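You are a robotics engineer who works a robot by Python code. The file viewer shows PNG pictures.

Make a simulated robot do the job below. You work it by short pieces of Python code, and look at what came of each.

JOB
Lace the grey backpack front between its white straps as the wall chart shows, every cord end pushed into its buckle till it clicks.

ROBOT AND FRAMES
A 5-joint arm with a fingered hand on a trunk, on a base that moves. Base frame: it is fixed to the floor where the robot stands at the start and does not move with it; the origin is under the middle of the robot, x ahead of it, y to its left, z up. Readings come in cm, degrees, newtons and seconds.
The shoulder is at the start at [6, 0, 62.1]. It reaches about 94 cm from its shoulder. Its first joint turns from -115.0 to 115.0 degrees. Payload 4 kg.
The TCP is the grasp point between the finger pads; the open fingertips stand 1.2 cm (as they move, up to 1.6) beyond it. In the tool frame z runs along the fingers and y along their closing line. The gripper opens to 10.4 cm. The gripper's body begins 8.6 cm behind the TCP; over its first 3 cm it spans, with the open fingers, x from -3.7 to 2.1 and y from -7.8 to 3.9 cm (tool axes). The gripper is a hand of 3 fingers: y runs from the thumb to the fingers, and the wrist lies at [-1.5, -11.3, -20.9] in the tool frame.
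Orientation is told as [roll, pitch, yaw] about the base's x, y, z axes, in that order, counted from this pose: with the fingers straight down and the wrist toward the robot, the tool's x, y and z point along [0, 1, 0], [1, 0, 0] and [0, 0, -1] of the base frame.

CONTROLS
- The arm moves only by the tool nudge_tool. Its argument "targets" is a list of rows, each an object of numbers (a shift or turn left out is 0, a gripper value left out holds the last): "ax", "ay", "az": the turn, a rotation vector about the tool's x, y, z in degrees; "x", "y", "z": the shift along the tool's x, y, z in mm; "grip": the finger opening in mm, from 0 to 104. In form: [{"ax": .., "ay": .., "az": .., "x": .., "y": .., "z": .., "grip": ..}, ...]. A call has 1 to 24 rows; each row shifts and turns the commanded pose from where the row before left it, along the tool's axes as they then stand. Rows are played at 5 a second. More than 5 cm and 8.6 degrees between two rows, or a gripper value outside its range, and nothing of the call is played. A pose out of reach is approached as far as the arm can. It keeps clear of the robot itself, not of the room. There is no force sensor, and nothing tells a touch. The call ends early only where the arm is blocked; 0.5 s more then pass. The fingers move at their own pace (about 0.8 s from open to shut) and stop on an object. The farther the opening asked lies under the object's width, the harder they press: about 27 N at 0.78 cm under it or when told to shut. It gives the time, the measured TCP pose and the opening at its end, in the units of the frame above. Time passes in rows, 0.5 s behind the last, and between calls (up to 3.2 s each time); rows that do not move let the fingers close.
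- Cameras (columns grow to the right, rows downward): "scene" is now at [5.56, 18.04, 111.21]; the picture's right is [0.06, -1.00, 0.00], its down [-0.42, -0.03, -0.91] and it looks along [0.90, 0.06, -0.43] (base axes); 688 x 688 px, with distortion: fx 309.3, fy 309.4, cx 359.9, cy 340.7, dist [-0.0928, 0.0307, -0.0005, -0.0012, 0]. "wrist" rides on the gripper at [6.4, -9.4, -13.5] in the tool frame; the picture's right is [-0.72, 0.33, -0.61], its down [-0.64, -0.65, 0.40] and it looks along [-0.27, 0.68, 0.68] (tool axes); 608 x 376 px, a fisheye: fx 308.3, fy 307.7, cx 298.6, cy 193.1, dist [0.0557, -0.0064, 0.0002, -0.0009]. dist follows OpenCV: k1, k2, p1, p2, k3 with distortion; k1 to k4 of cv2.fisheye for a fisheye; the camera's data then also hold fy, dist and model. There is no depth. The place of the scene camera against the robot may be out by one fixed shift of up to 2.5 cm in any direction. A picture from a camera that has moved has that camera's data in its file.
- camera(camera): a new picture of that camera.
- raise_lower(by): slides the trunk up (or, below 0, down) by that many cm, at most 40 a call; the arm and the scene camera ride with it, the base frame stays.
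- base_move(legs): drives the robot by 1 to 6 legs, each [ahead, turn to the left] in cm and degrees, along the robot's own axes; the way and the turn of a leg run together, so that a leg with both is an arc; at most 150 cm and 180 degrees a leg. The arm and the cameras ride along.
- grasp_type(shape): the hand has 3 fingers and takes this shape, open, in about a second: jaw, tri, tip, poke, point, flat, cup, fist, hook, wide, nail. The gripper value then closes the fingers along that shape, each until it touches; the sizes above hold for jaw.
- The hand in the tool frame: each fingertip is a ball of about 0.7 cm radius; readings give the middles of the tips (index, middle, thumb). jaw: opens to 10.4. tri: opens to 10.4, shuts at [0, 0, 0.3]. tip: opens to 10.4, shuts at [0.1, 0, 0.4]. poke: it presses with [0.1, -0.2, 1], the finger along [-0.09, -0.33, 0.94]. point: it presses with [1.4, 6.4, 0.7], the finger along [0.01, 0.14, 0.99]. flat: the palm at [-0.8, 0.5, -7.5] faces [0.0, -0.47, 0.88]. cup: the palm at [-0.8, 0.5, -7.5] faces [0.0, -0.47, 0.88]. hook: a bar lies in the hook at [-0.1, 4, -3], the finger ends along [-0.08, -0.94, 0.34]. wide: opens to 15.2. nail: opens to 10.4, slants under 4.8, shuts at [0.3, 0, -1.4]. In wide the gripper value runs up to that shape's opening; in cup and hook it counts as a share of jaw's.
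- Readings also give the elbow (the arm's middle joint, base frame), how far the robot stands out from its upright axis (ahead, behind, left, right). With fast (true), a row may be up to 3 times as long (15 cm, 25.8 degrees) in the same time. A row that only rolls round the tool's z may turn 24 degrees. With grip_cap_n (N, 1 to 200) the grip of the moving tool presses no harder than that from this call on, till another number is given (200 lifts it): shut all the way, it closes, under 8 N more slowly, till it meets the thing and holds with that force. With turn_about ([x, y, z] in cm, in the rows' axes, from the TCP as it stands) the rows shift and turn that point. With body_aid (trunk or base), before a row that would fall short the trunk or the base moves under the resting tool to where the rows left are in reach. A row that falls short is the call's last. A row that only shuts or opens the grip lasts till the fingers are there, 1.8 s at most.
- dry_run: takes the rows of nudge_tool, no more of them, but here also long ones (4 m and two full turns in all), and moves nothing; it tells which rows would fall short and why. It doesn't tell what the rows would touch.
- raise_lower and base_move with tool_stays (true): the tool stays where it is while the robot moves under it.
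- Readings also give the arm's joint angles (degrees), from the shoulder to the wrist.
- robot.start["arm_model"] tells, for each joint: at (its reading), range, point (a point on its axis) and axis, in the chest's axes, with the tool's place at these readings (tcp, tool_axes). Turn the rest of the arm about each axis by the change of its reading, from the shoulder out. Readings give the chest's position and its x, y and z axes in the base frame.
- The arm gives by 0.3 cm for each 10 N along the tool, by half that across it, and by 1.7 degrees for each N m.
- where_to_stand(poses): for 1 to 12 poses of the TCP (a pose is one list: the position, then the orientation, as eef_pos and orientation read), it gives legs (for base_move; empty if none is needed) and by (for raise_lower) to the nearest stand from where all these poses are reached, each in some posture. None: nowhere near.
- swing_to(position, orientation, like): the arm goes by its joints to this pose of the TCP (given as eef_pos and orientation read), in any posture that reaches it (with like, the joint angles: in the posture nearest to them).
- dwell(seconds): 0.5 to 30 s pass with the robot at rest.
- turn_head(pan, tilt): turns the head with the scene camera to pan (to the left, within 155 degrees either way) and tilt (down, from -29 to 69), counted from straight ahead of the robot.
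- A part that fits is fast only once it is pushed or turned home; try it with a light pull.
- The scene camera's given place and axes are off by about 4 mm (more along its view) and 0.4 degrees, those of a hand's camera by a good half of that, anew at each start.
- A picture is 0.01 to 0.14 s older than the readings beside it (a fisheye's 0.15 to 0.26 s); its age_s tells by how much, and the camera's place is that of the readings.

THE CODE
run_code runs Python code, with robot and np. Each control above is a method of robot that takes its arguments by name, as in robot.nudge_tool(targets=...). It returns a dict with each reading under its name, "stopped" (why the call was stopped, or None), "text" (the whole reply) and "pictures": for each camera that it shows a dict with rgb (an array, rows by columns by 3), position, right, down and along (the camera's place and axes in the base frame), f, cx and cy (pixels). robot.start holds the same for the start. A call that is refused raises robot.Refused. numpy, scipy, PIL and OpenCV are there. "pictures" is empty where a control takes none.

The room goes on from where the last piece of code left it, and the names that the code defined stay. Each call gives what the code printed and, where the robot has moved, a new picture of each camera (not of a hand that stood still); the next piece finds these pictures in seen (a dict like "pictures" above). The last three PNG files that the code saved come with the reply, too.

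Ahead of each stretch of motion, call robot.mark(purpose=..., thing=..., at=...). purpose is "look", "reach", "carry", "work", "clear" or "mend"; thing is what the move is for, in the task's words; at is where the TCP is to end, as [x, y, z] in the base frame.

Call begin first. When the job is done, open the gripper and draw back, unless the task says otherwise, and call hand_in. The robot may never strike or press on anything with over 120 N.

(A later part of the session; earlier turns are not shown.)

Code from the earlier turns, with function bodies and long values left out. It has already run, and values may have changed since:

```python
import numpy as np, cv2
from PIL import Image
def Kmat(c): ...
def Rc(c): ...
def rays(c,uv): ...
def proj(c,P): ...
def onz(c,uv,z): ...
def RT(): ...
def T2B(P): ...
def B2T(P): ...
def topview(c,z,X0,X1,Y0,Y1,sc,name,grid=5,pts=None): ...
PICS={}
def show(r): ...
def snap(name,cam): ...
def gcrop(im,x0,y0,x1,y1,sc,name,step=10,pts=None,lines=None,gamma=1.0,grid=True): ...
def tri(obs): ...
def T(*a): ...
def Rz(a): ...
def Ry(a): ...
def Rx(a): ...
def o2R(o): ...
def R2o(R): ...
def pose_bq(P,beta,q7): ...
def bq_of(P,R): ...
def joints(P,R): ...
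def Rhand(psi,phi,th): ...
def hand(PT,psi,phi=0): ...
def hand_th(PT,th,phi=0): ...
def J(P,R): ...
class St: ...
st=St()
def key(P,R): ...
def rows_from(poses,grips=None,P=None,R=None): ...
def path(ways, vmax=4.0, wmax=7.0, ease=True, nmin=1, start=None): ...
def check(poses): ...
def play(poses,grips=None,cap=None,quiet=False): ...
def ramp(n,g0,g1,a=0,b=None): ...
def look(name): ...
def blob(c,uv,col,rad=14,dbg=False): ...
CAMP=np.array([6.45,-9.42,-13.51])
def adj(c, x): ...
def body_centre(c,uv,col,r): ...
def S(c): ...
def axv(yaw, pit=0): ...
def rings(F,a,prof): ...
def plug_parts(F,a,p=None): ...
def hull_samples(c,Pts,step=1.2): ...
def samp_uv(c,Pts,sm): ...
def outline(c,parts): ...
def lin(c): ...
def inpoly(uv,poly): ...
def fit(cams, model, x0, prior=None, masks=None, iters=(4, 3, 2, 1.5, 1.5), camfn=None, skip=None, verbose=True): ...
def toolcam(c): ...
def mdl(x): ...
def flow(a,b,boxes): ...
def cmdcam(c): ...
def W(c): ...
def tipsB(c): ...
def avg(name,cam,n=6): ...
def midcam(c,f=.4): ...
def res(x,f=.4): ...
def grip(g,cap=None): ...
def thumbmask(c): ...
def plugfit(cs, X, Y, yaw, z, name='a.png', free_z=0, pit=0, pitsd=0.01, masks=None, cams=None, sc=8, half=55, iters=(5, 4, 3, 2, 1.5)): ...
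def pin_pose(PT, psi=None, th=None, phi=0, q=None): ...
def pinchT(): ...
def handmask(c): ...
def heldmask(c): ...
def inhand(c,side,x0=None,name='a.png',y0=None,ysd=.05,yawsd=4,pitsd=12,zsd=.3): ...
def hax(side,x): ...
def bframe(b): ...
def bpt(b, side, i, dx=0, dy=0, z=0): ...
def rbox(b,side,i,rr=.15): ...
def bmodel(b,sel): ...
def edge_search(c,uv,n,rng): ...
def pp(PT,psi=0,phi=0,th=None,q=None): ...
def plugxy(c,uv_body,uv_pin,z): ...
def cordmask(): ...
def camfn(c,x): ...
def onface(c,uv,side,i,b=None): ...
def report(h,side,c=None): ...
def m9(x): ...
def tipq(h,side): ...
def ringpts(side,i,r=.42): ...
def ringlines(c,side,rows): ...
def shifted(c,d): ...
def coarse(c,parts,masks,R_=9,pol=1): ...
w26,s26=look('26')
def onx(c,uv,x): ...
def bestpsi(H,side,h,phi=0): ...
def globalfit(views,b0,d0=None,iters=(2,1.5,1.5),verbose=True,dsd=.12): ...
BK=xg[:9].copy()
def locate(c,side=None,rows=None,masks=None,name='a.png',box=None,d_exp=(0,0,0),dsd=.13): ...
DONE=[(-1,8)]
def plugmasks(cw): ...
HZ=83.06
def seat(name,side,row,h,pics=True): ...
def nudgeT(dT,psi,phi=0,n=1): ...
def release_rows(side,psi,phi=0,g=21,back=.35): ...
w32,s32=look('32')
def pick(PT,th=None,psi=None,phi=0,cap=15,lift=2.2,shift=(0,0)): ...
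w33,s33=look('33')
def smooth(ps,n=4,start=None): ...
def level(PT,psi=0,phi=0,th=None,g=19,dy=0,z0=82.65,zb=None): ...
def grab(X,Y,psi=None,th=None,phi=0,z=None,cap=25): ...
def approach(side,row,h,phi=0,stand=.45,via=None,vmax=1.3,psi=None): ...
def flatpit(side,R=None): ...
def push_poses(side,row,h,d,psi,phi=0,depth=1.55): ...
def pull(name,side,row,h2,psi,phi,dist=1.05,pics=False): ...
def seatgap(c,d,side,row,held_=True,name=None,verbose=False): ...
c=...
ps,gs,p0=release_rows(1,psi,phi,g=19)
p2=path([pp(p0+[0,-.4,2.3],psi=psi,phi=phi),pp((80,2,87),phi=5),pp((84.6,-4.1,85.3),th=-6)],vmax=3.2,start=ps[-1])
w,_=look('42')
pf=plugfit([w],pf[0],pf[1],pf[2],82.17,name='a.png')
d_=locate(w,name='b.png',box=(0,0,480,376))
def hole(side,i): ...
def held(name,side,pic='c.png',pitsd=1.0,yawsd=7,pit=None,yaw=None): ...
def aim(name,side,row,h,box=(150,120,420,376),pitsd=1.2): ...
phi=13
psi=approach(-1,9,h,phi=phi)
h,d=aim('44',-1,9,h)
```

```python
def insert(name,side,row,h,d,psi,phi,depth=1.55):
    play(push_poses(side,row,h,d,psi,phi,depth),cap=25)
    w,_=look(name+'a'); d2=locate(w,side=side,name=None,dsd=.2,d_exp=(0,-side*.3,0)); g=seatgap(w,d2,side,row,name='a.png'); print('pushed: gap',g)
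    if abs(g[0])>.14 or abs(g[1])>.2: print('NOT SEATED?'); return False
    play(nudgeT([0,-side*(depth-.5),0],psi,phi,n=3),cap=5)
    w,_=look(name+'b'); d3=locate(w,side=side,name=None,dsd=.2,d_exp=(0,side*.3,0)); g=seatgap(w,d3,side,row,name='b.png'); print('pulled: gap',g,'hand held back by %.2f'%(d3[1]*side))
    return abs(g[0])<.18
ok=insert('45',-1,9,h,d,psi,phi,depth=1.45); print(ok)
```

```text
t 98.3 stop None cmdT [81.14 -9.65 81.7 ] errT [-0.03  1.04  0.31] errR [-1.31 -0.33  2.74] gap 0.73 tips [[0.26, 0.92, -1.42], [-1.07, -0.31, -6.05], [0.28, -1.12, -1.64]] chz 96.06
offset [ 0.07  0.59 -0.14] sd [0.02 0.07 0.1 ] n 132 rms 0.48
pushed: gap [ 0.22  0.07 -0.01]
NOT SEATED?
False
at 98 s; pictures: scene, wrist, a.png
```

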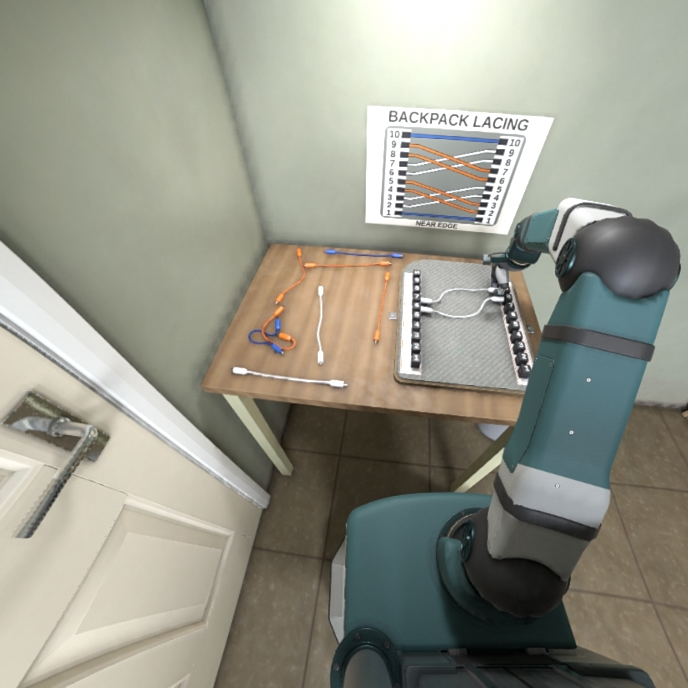

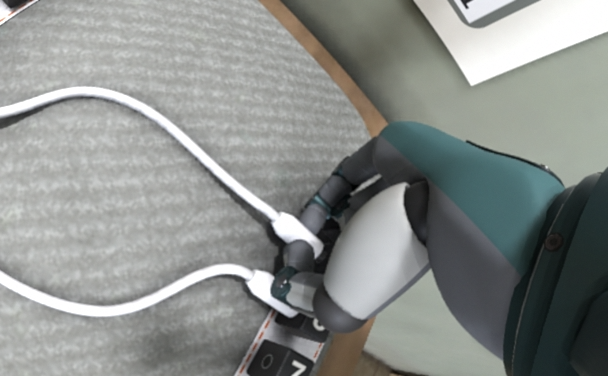

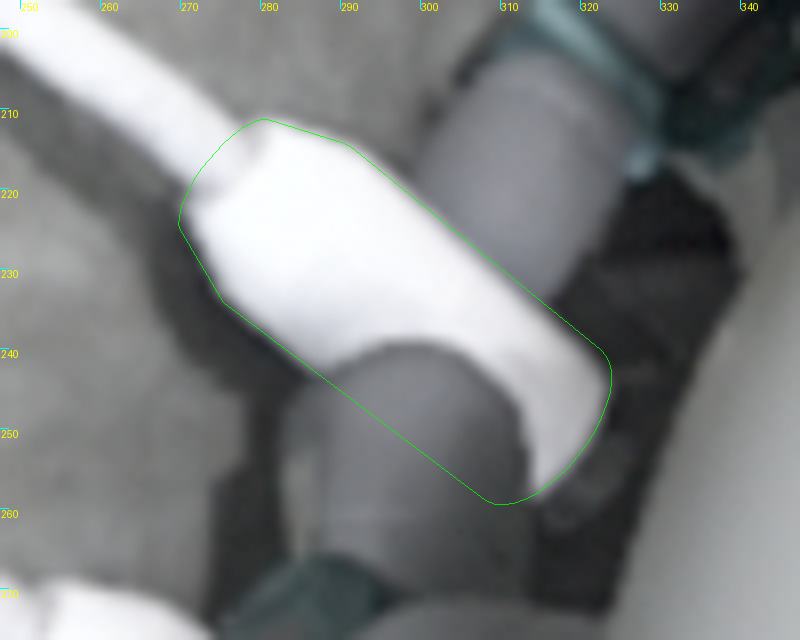

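```python
robot.mark(purpose='mend',thing='white cord end at right buckle 9 (hand blocked; ease off)',at=(st.P+T2B([0,.9,0])).round(1).tolist())
play(nudgeT([0,.9,0],psi,phi,n=2))
w,s_=look('46'); d2=locate(w,side=-1,name='a.png',dsd=.2,box=(270,150,420,376)); print(seatgap(w,d2,-1,9))
gcrop(w['rgb'],300,150,400,270,9,'b.png',grid=False,gamma=.45)
gcrop(s_['rgb'],475,250,525,315,14,'c.png',grid=False,gamma=.6)
t=toolcam(w26)
for xx_ in (-.1,-.3): print(onx(t,[(331,232)],xx_))
```

```text
t 99.2 stop None cmdT [81.15 -8.74 81.7 ] errT [-0.13  0.15  0.4 ] errR [-1.11 -0.24  2.2 ] gap 0.72 tips [[0.26, 0.92, -1.42], [-1.07, -0.31, -6.05], [0.16, -1.12, -1.57]] chz 96.1
offset [ 0.01 -0.22  0.07] sd [0.02 0.07 0.1 ] n 129 rms 0.49
[0.19 0.1  0.02]
[[-0.1  -0.06 -3.42]]
[[-0.3   0.24 -3.11]]
at 99 s; pictures: scene, wrist, a.png, b.png, c.png
```

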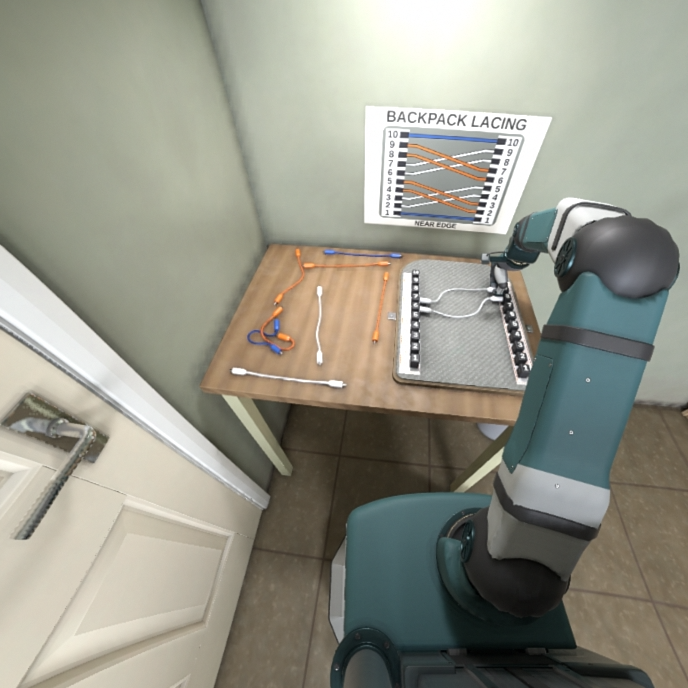

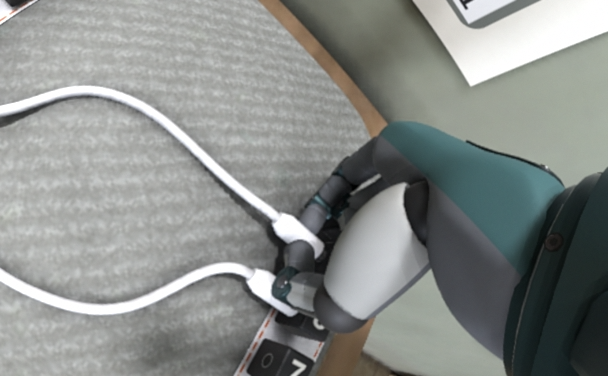

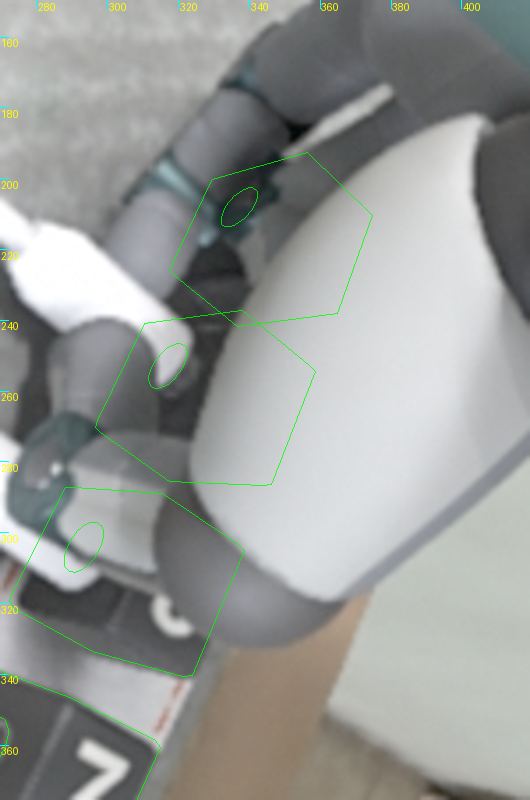

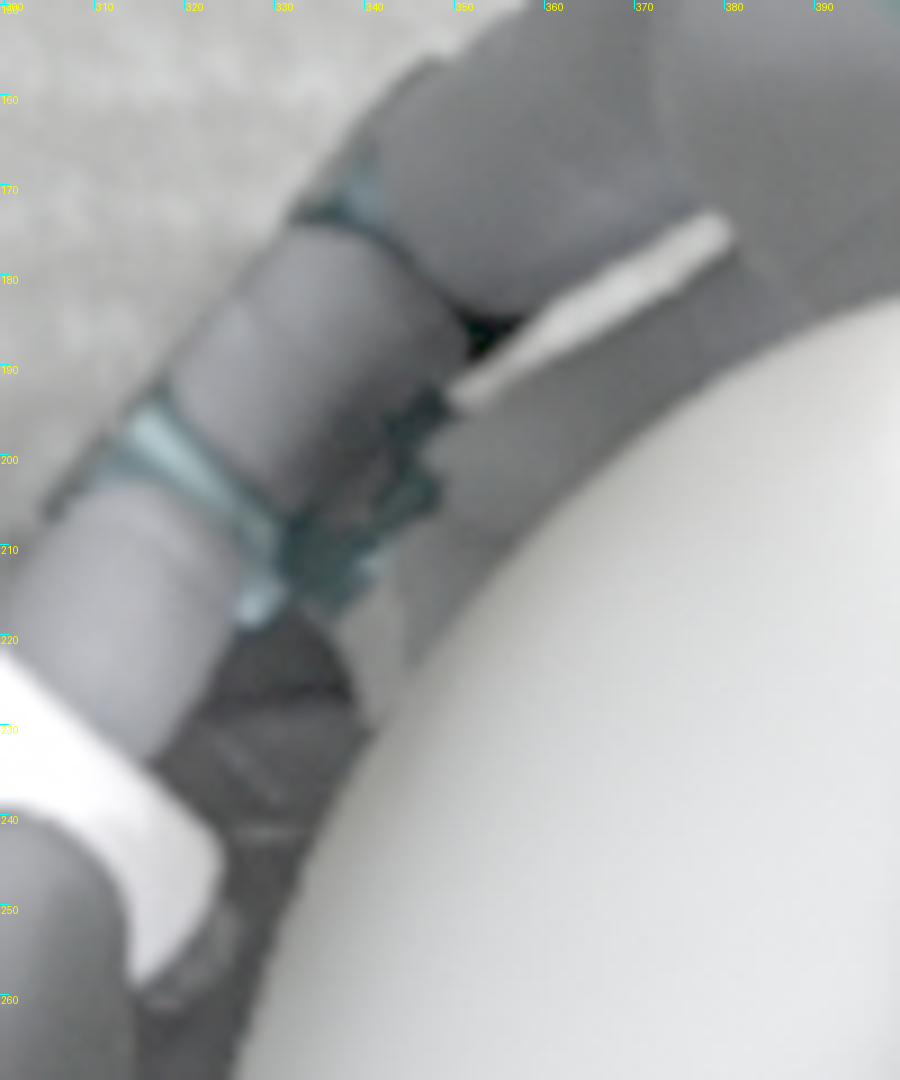

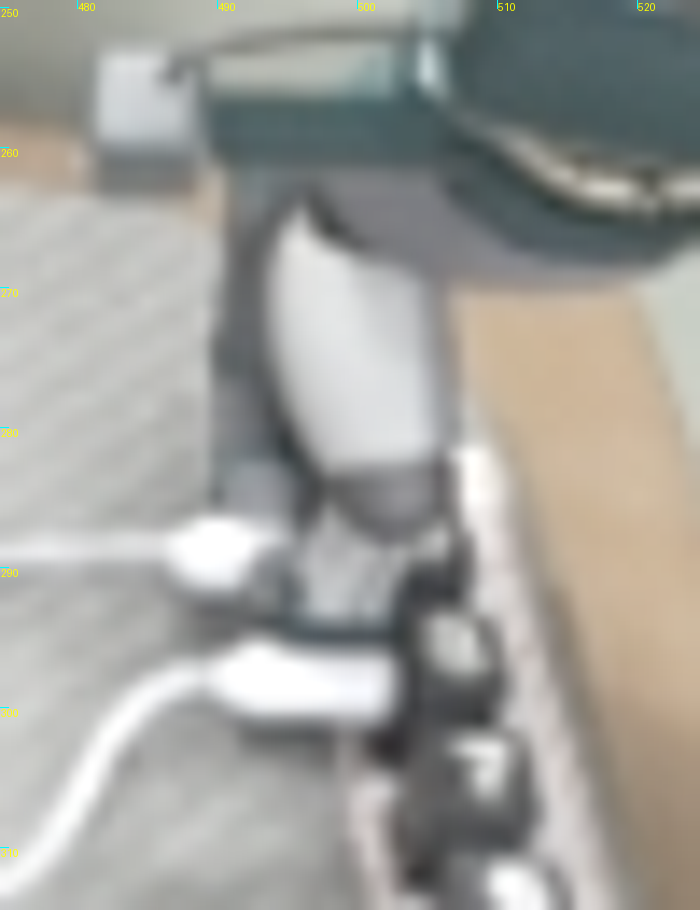

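```python
p0=pinchT(); robot.mark(purpose='mend',thing='white cord end at right buckle 9 (grip further back)',at=(st.P+T2B([0,.8,0])).round(1).tolist())
phi=10
ps=[pp(p0,psi=psi,phi=13),pp(p0,psi=psi,phi=13),pp(p0+[0,.45,0],psi=psi,phi=12),pp(p0+[0,.9,0],psi=psi,phi=phi)]
play(ps,[18]*4)
w,s_=look('47'); d2=locate(w,side=-1,name='a.png',dsd=.2,box=(250,150,420,376)); g=seatgap(w,d2,-1,9,name='b.png'); print(g, 'pinch-hole',pinchT()+d2-hole(-1,9))
```

```text
t 101.1 stop None cmdT [81.22 -7.85 81.69] errT [-0.05 -0.25  0.29] errR [ 0.04 -0.1  -0.06] gap 1.86 tips [[0.26, 1.45, -1.46], [-0.99, -0.25, -5.92], [0.11, -1.69, -1.7]] chz 96.02
offset [-0.05 -0.5   0.21] sd [0.02 0.07 0.09] n 130 rms 0.34
[ 0.51 -0.01  0.01] pinch-hole [-0.12  1.95  0.2 ]
at 101 s; pictures: scene, wrist, a.png, b.png
```

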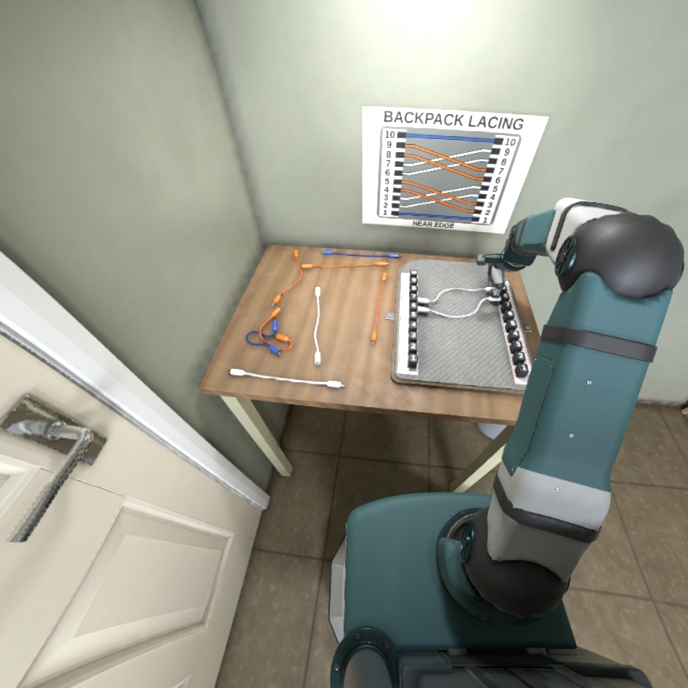

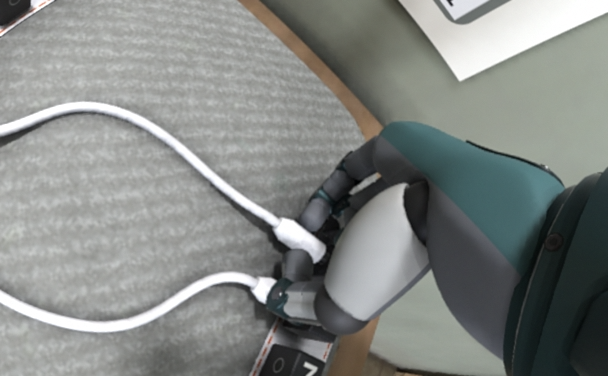

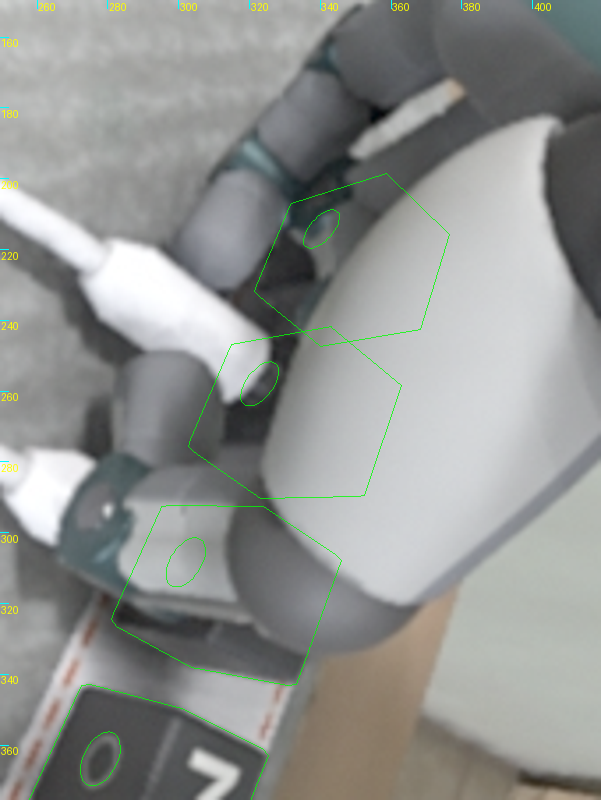

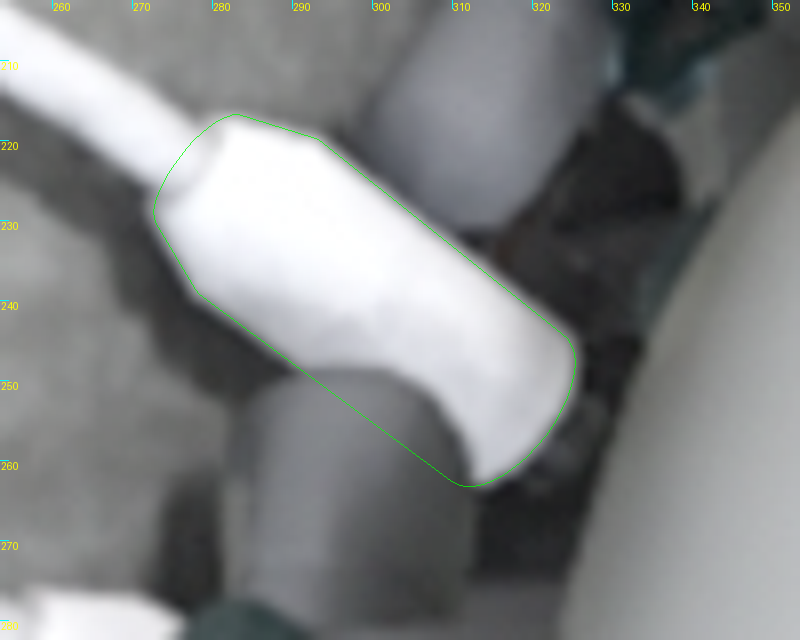

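```python
p0=pinchT(); phi=11
e=pp(p0+[0.08,.6,-.08],psi=psi,phi=phi)
play([pp(p0+[0.04,.35,0],psi=psi,phi=phi),e,e],[None,None,0],cap=25)
w,s_=look('48'); d2=locate(w,side=-1,name='a.png',dsd=.2,box=(250,150,420,376)); g=seatgap(w,d2,-1,9,name='b.png'); print(g, 'pinch-hole',pinchT()+d2-hole(-1,9))
print(st.last['text'])
```

```text
t 103.0 stop None cmdT [81.27 -7.24 81.61] errT [-0.12 -0.08  0.12] errR [-0.07 -0.09 -0.04] gap 0.75 tips [[0.31, 0.96, -1.39], [-0.89, -0.4, -5.3], [0.26, -1.3, -1.62]] chz 96.03
offset [-0.01 -0.16 -0.03] sd [0.02 0.08 0.1 ] n 114 rms 0.20
[ 0.4  -0.   -0.01] pinch-hole [-0.    2.88 -0.12]
time_s: 103.0
eef_pos: [79.75, -16.73, 81.73]
orientation: [-3.2, 10.9, -10.9]
finger_gap: 0.75
shape: nail
fingertips: [[0.31, 0.96, -1.39], [-0.89, -0.4, -5.3], [0.26, -1.3, -1.62]]
joint angles: [16.6, 37.1, 0.0, 86.2, 0.0, 30.6, -7.0]
elbow: [42.45, -6.47, 120.68]
joints allow a turn about the tool's z of: [0.0, 0.0]
trunk travel left (down, up): [-47.4, 51.6]
robot x, y, heading: [14.04, 0.08, 0.2]
stands out: [72.0, 28.6, 32.6, 32.6]
chest position: [13.85, 0.06, 96.03]
chest axes: [[1.0, -0.0001, 0.0], [0.0001, 1.0, -0.0001], [0.0, 0.0001, 1.0]]
head pan, tilt: [0.0, 51.9]
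at 103 s; pictures: scene, wrist, a.png, b.png
```

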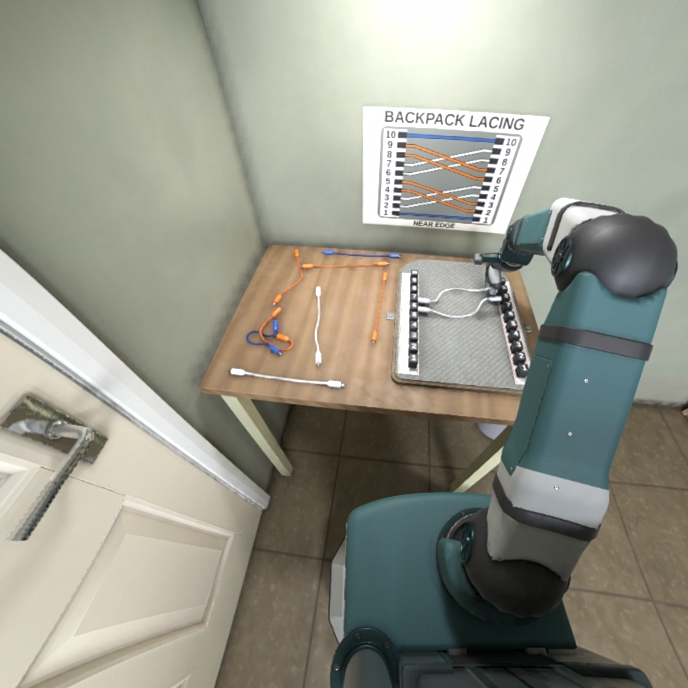

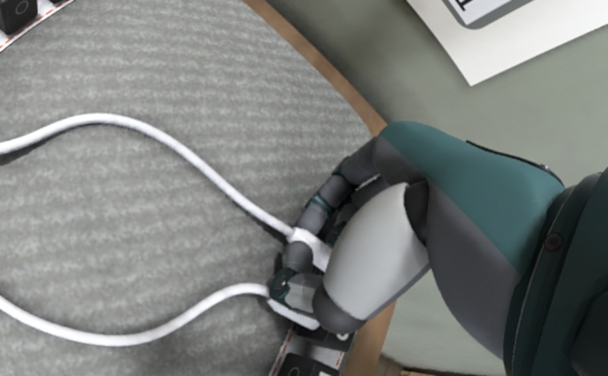

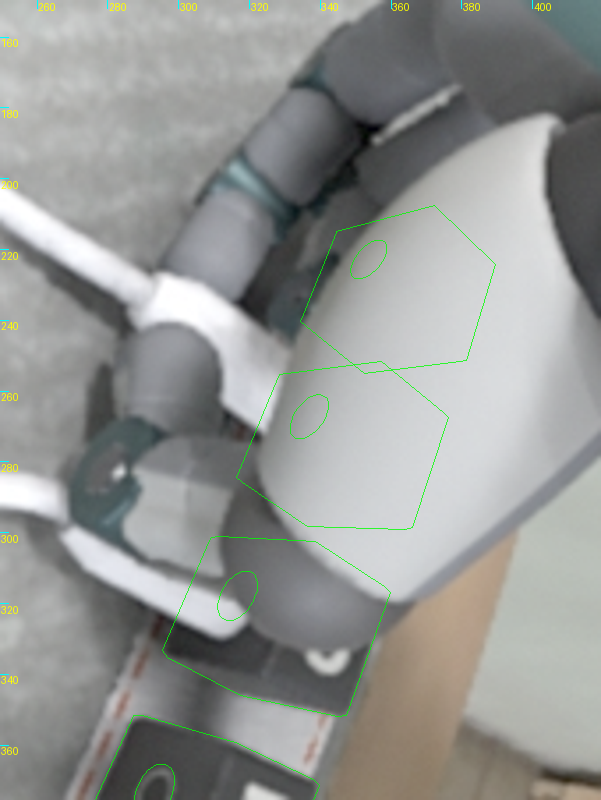

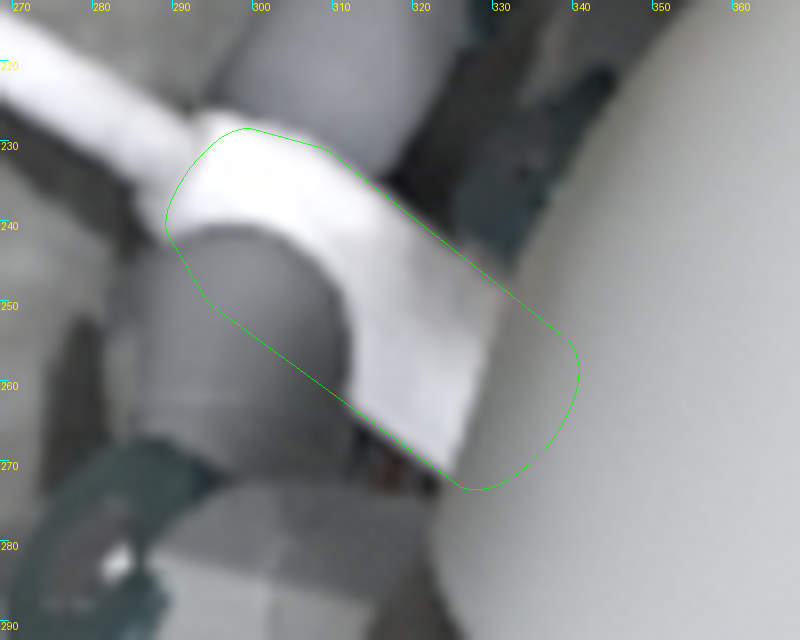

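```python
robot.mark(purpose='work',thing='white cord end into right buckle 9',at=(st.P+T2B([0,-1.2,0])).round(1).tolist())
play(nudgeT([0,-1.25,.05],psi,phi,n=4),cap=25)
w,s_=look('49'); d2=locate(w,side=-1,name='a.png',dsd=.2,box=(250,150,420,376),d_exp=(0,.3,0)); g=seatgap(w,d2,-1,9,name='b.png'); print(g, 'pinch-hole',pinchT()+d2-hole(-1,9))
```

```text
t 104.3 stop None cmdT [81.27 -8.5  81.66] errT [-0.05  0.39  0.21] errR [-0.48 -0.17  0.64] gap 0.72 tips [[0.38, 0.95, -1.4], [-0.96, -0.16, -5.87], [0.46, -1.07, -1.52]] chz 96.04
offset [-0.04  0.26 -0.04] sd [0.02 0.07 0.1 ] n 135 rms 0.23
[ 0.22 -0.02 -0.01] pinch-hole [-0.03  2.06 -0.08]
at 104 s; pictures: scene, wrist, a.png, b.png
```

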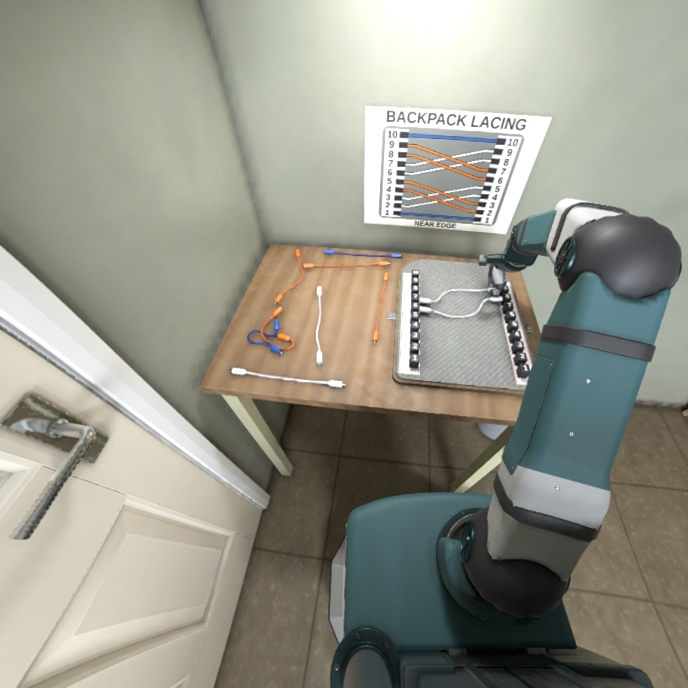

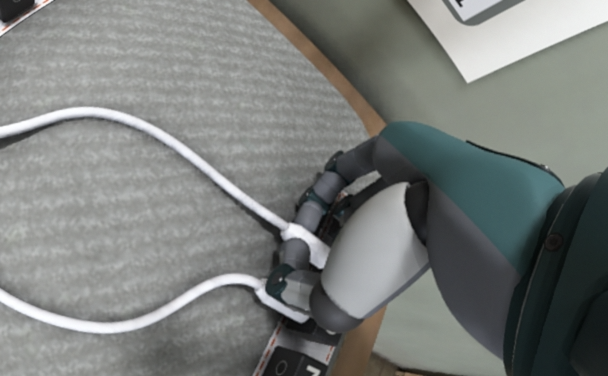

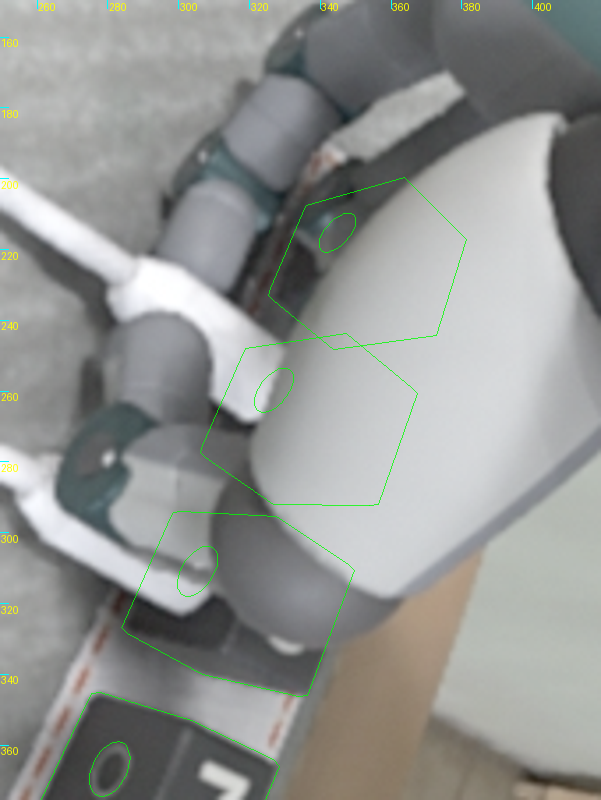

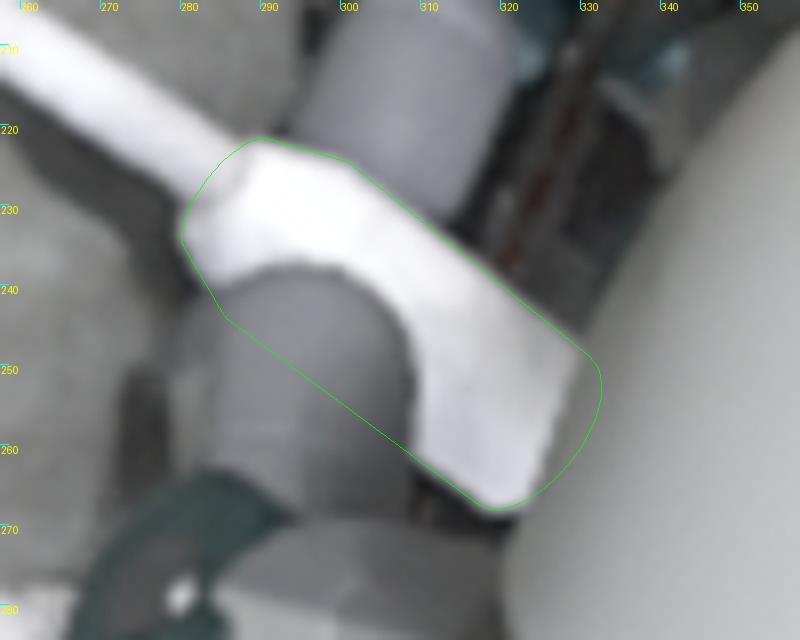

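```python
phi=9.5
play(nudgeT([0,-.38,.04],psi,phi,n=2),cap=27)
w,s_=look('50'); d2=locate(w,side=-1,name='a.png',dsd=.2,box=(250,150,420,376),d_exp=(0,.3,0)); g=seatgap(w,d2,-1,9,name='b.png'); print(g, 'pinch-hole',pinchT()+d2-hole(-1,9))
```

```text
t 105.0 stop None cmdT [81.31 -8.89 81.7 ] errT [-0.22  0.61  0.25] errR [-0.57  0.04  1.14] gap 0.71 tips [[0.51, 0.88, -1.4], [-0.96, -0.16, -5.87], [0.46, -1.07, -1.52]] chz 95.93
offset [ 0.02  0.31 -0.02] sd [0.02 0.07 0.1 ] n 132 rms 0.29
[-0.1   0.05  0.04] pinch-hole [ 0.03  1.72 -0.02]
at 105 s; pictures: scene, wrist, a.png, b.png
```

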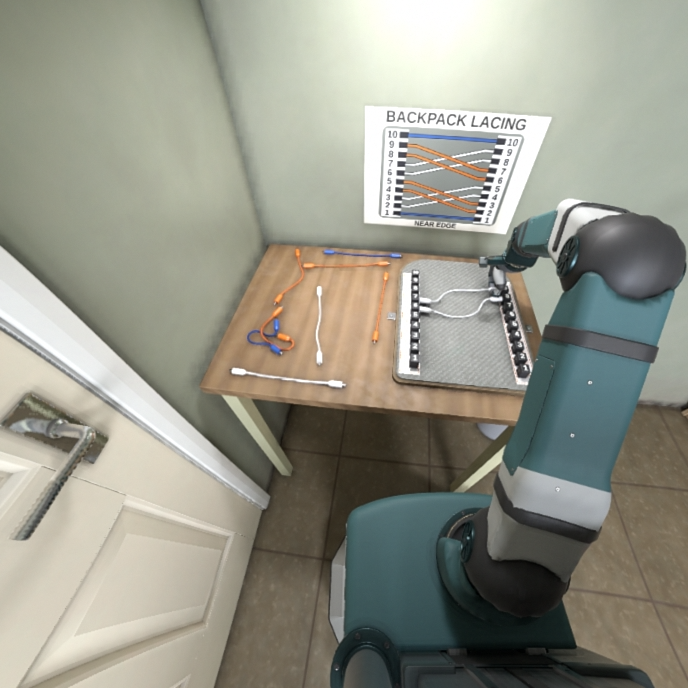

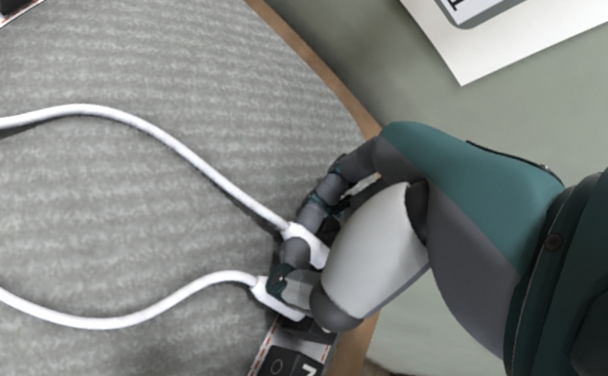

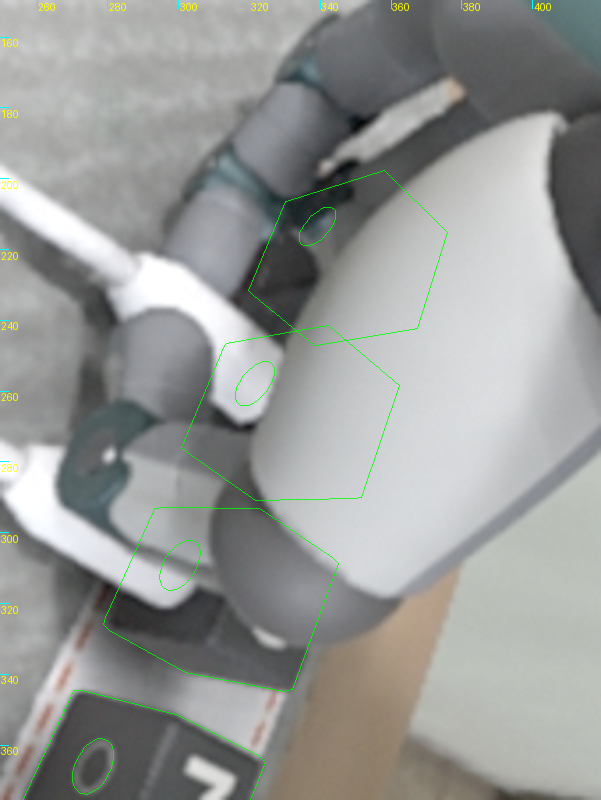

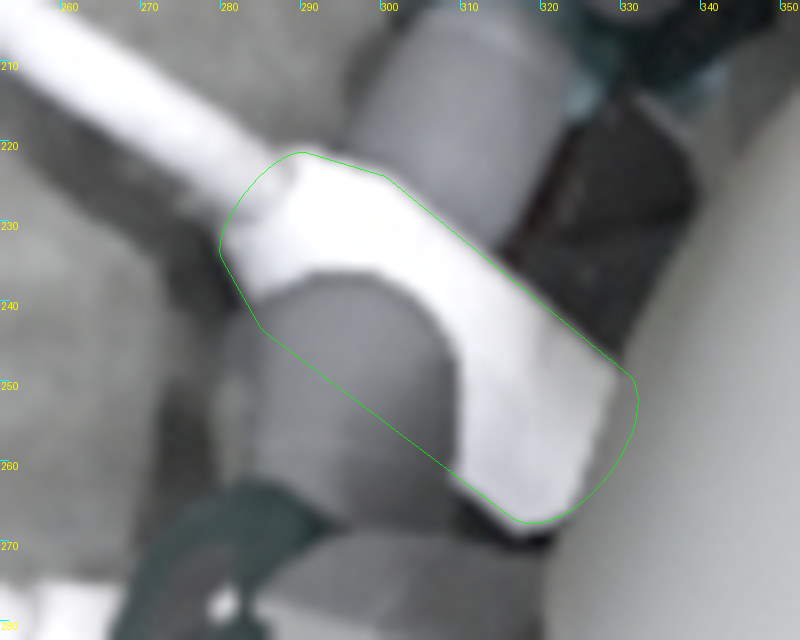

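```python
play(nudgeT([0,1.15,0],psi,phi,n=3),cap=5)
w,s_=look('51'); d2=locate(w,side=-1,name='a.png',dsd=.2,box=(250,150,420,376),d_exp=(0,-.3,0)); g=seatgap(w,d2,-1,9,name='b.png'); print(g, 'pinch-hole',pinchT()+d2-hole(-1,9))
topview(S(s_),81,42,102,-18,62,13,'c.png')
```

```text
t 106.1 stop None cmdT [81.31 -7.73 81.7 ] errT [-0.   -0.14  0.3 ] errR [-0.07 -0.2  -0.04] gap 0.75 tips [[0.4, 1.02, -1.45], [-0.96, -0.16, -5.87], [0.3, -1.33, -1.61]] chz 95.98
offset [-0.02 -0.46  0.03] sd [0.02 0.07 0.09] n 129 rms 0.19
[-0.03  0.    0.  ] pinch-hole [-0.01  2.11  0.03]
at 106 s; pictures: scene, wrist, a.png, b.png, c.png
```

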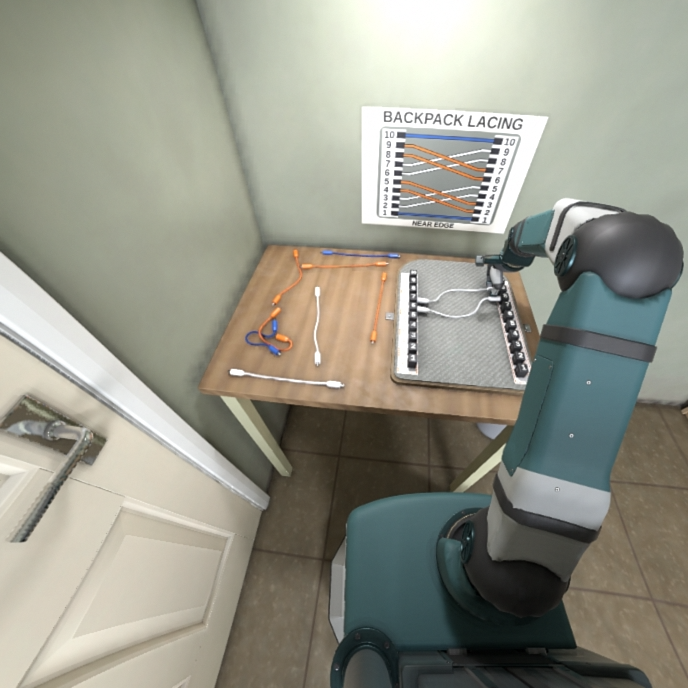

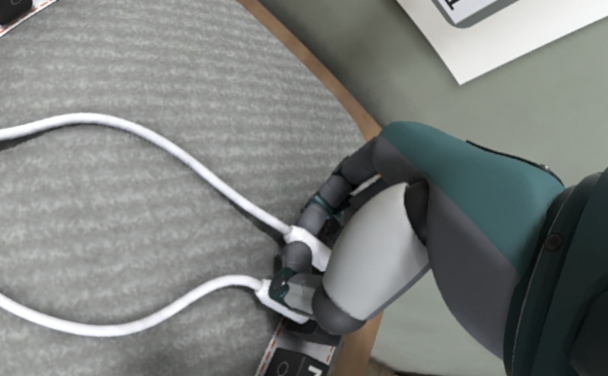

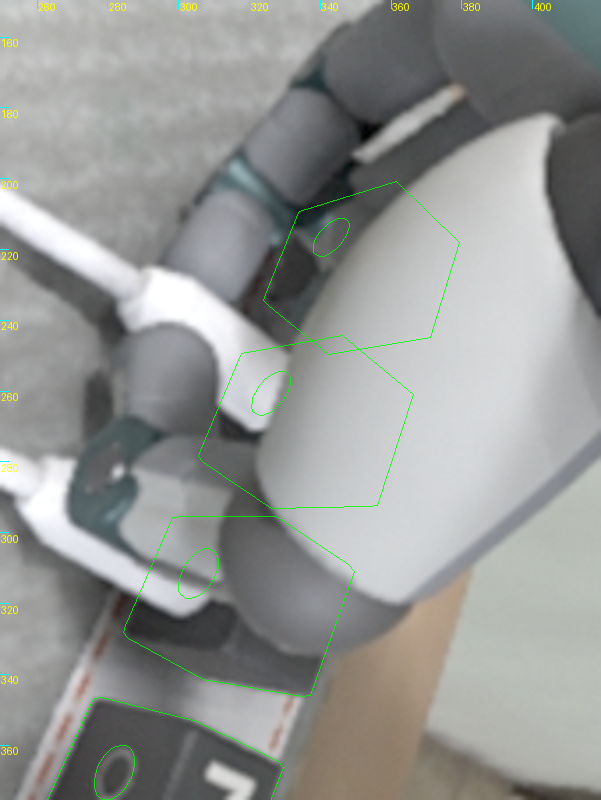

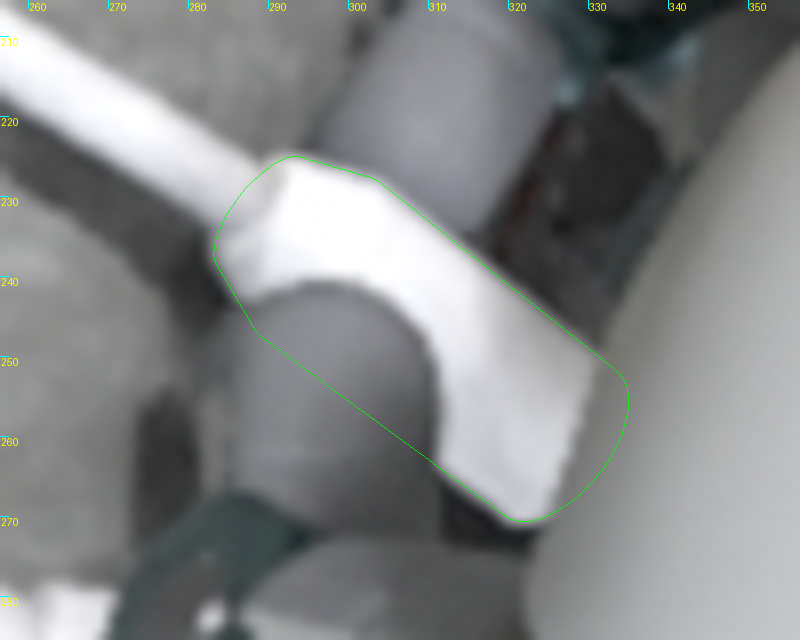

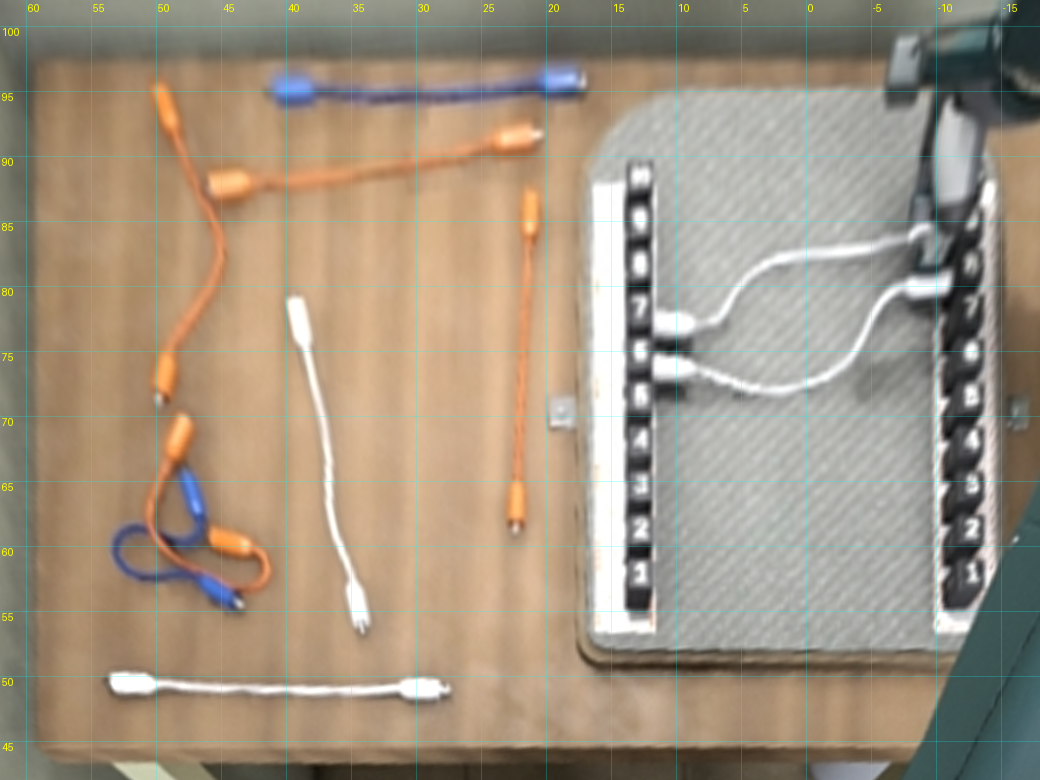

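```python
DONE.append((-1,9))
c=PICS['w39']; I1=topview(shifted(W(c),[-.02,-.27,-.1]),81.2,62,82,12,26,35,None,grid=1); I2=topview(W(w32),81.2,50,70,12,26,35,None,grid=1)
Image.fromarray(np.hstack([np.array(I1),np.array(I2)])).save('a.png')
print(plugfit([w33],63.9,22.25,178,80.55,name='b.png',masks=[[np.array([[262,290],[275,265],[320,270],[325,320],[285,310],[275,303]])]]))
KN=np.array([0.25,-4.15,-2.55]); MC=np.array([-.3,-4.6,-5.6])
for th,phi_ in ((-42,0),(-38,5),(-35,8),(-30,10)):
    P,R,psi_=pin_pose((63.8,22.35,80.6+phi_*.02),th=th,phi=phi_); print(th,phi_,round(psi_),'knuckle',B2T(P+R@KN),'mcp',B2T(P+R@MC),'cam',B2T(P+R@CAMP),J(P,R))
```

```text
fit [ 64.03  22.26 181.59  80.55   0.  ] sd [0.05 0.02 0.98 0.   0.01] n 57 rms 0.38
[ 64.03  22.26 181.59  80.55   0.  ]
-42 0 68 knuckle [61.55 18.92 81.48] mcp [59.87 19.12 84.11] cam [48.51 18.57 85.47] [-19.38  18.1  137.71 -29.41 -56.25   0.  ]
-38 5 68 knuckle [61.68 18.96 81.98] mcp [60.26 19.3  84.75] cam [49.08 18.8  87.24] [-19.41  17.05 134.16 -18.42 -56.71   0.  ]
-35 8 68 knuckle [61.76 19.01 82.28] mcp [60.53 19.44 85.12] cam [49.55 19.06 88.38] [-19.39  16.89 131.5  -11.37 -56.43   0.  ]
-30 10 66 knuckle [61.74 19.12 82.5 ] mcp [60.8  19.6  85.45] cam [50.16 19.79 89.71] [-19.16  17.23 128.15  -3.6  -52.75   0.  ]
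at 106 s; pictures: a.png, b.png
```

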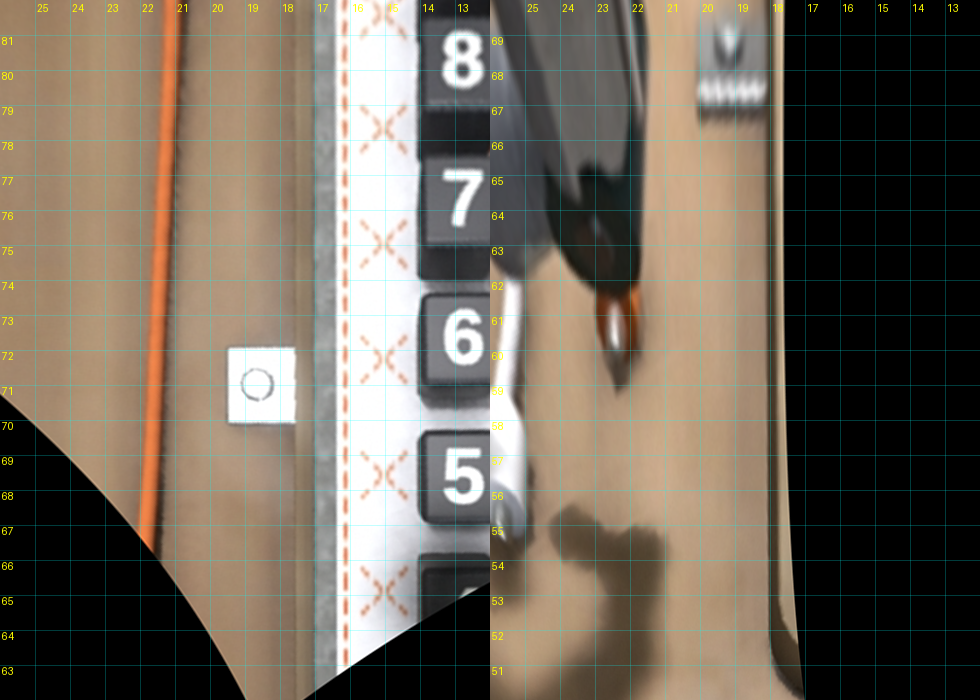

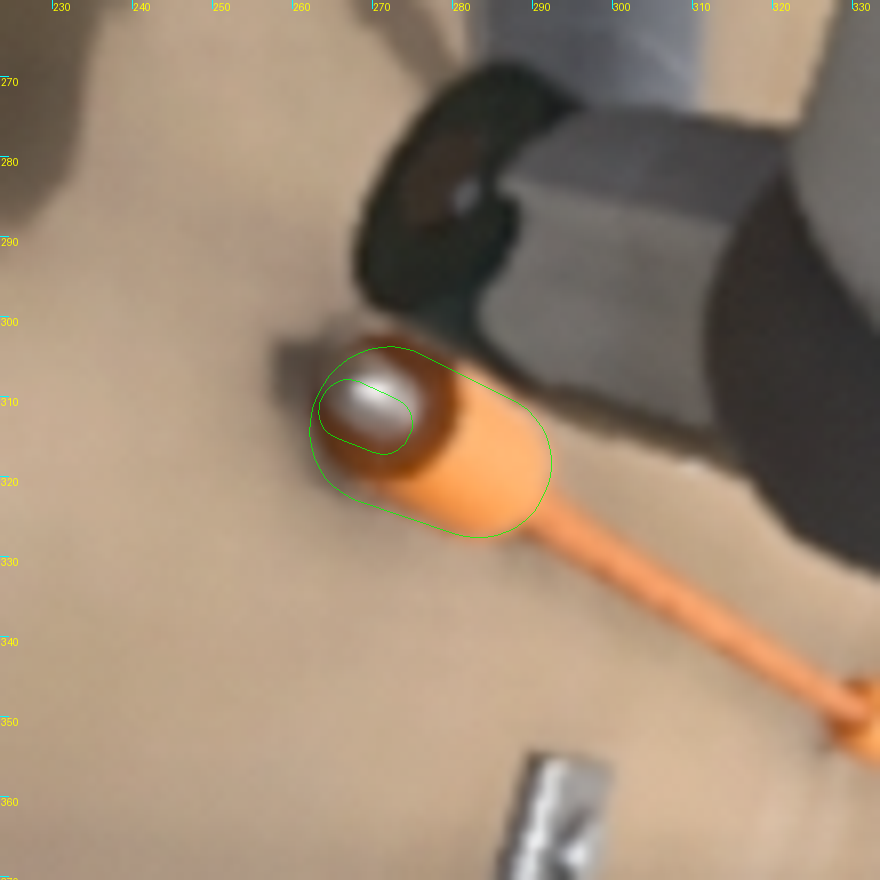

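```python
robot.mark(purpose='reach',thing='orange cord, near end',at=T2B((64.8,22,79.7)).round(1).tolist())
ps,gs,p0=release_rows(-1,psi,phi,g=19,back=.25)
p2=path([pp(p0+[0,.5,2.3],psi=psi,phi=phi),pp((74,8,90),th=-12,phi=5),pp((65.5,20.5,88),th=-34,phi=3),pp((63.8,22.35,84),th=-39,phi=3)],vmax=3.8,start=ps[-1])
r=play(ps+p2,gs+ramp(len(p2),19,24,1,3),cap=25)
w,_=look('52'); pf=plugfit([w],63.8,22.35,178,80.55,name='a.png')
```

```text
t 110.3 stop None cmdT [64.82 22.01 83.09] errT [-0.   -0.1   0.11] errR [ 0.04  0.09 -0.16] gap 2.37 tips [[0.2, 1.95, -1.41], [-0.85, -0.36, -4.76], [0.21, -2.0, -1.55]] chz 95.99
fit [ 63.99  22.42 182.94  80.55  -0.  ] sd [0.03 0.01 0.56 0.   0.01] n 96 rms 0.41
at 110 s; pictures: scene, wrist, a.png
```

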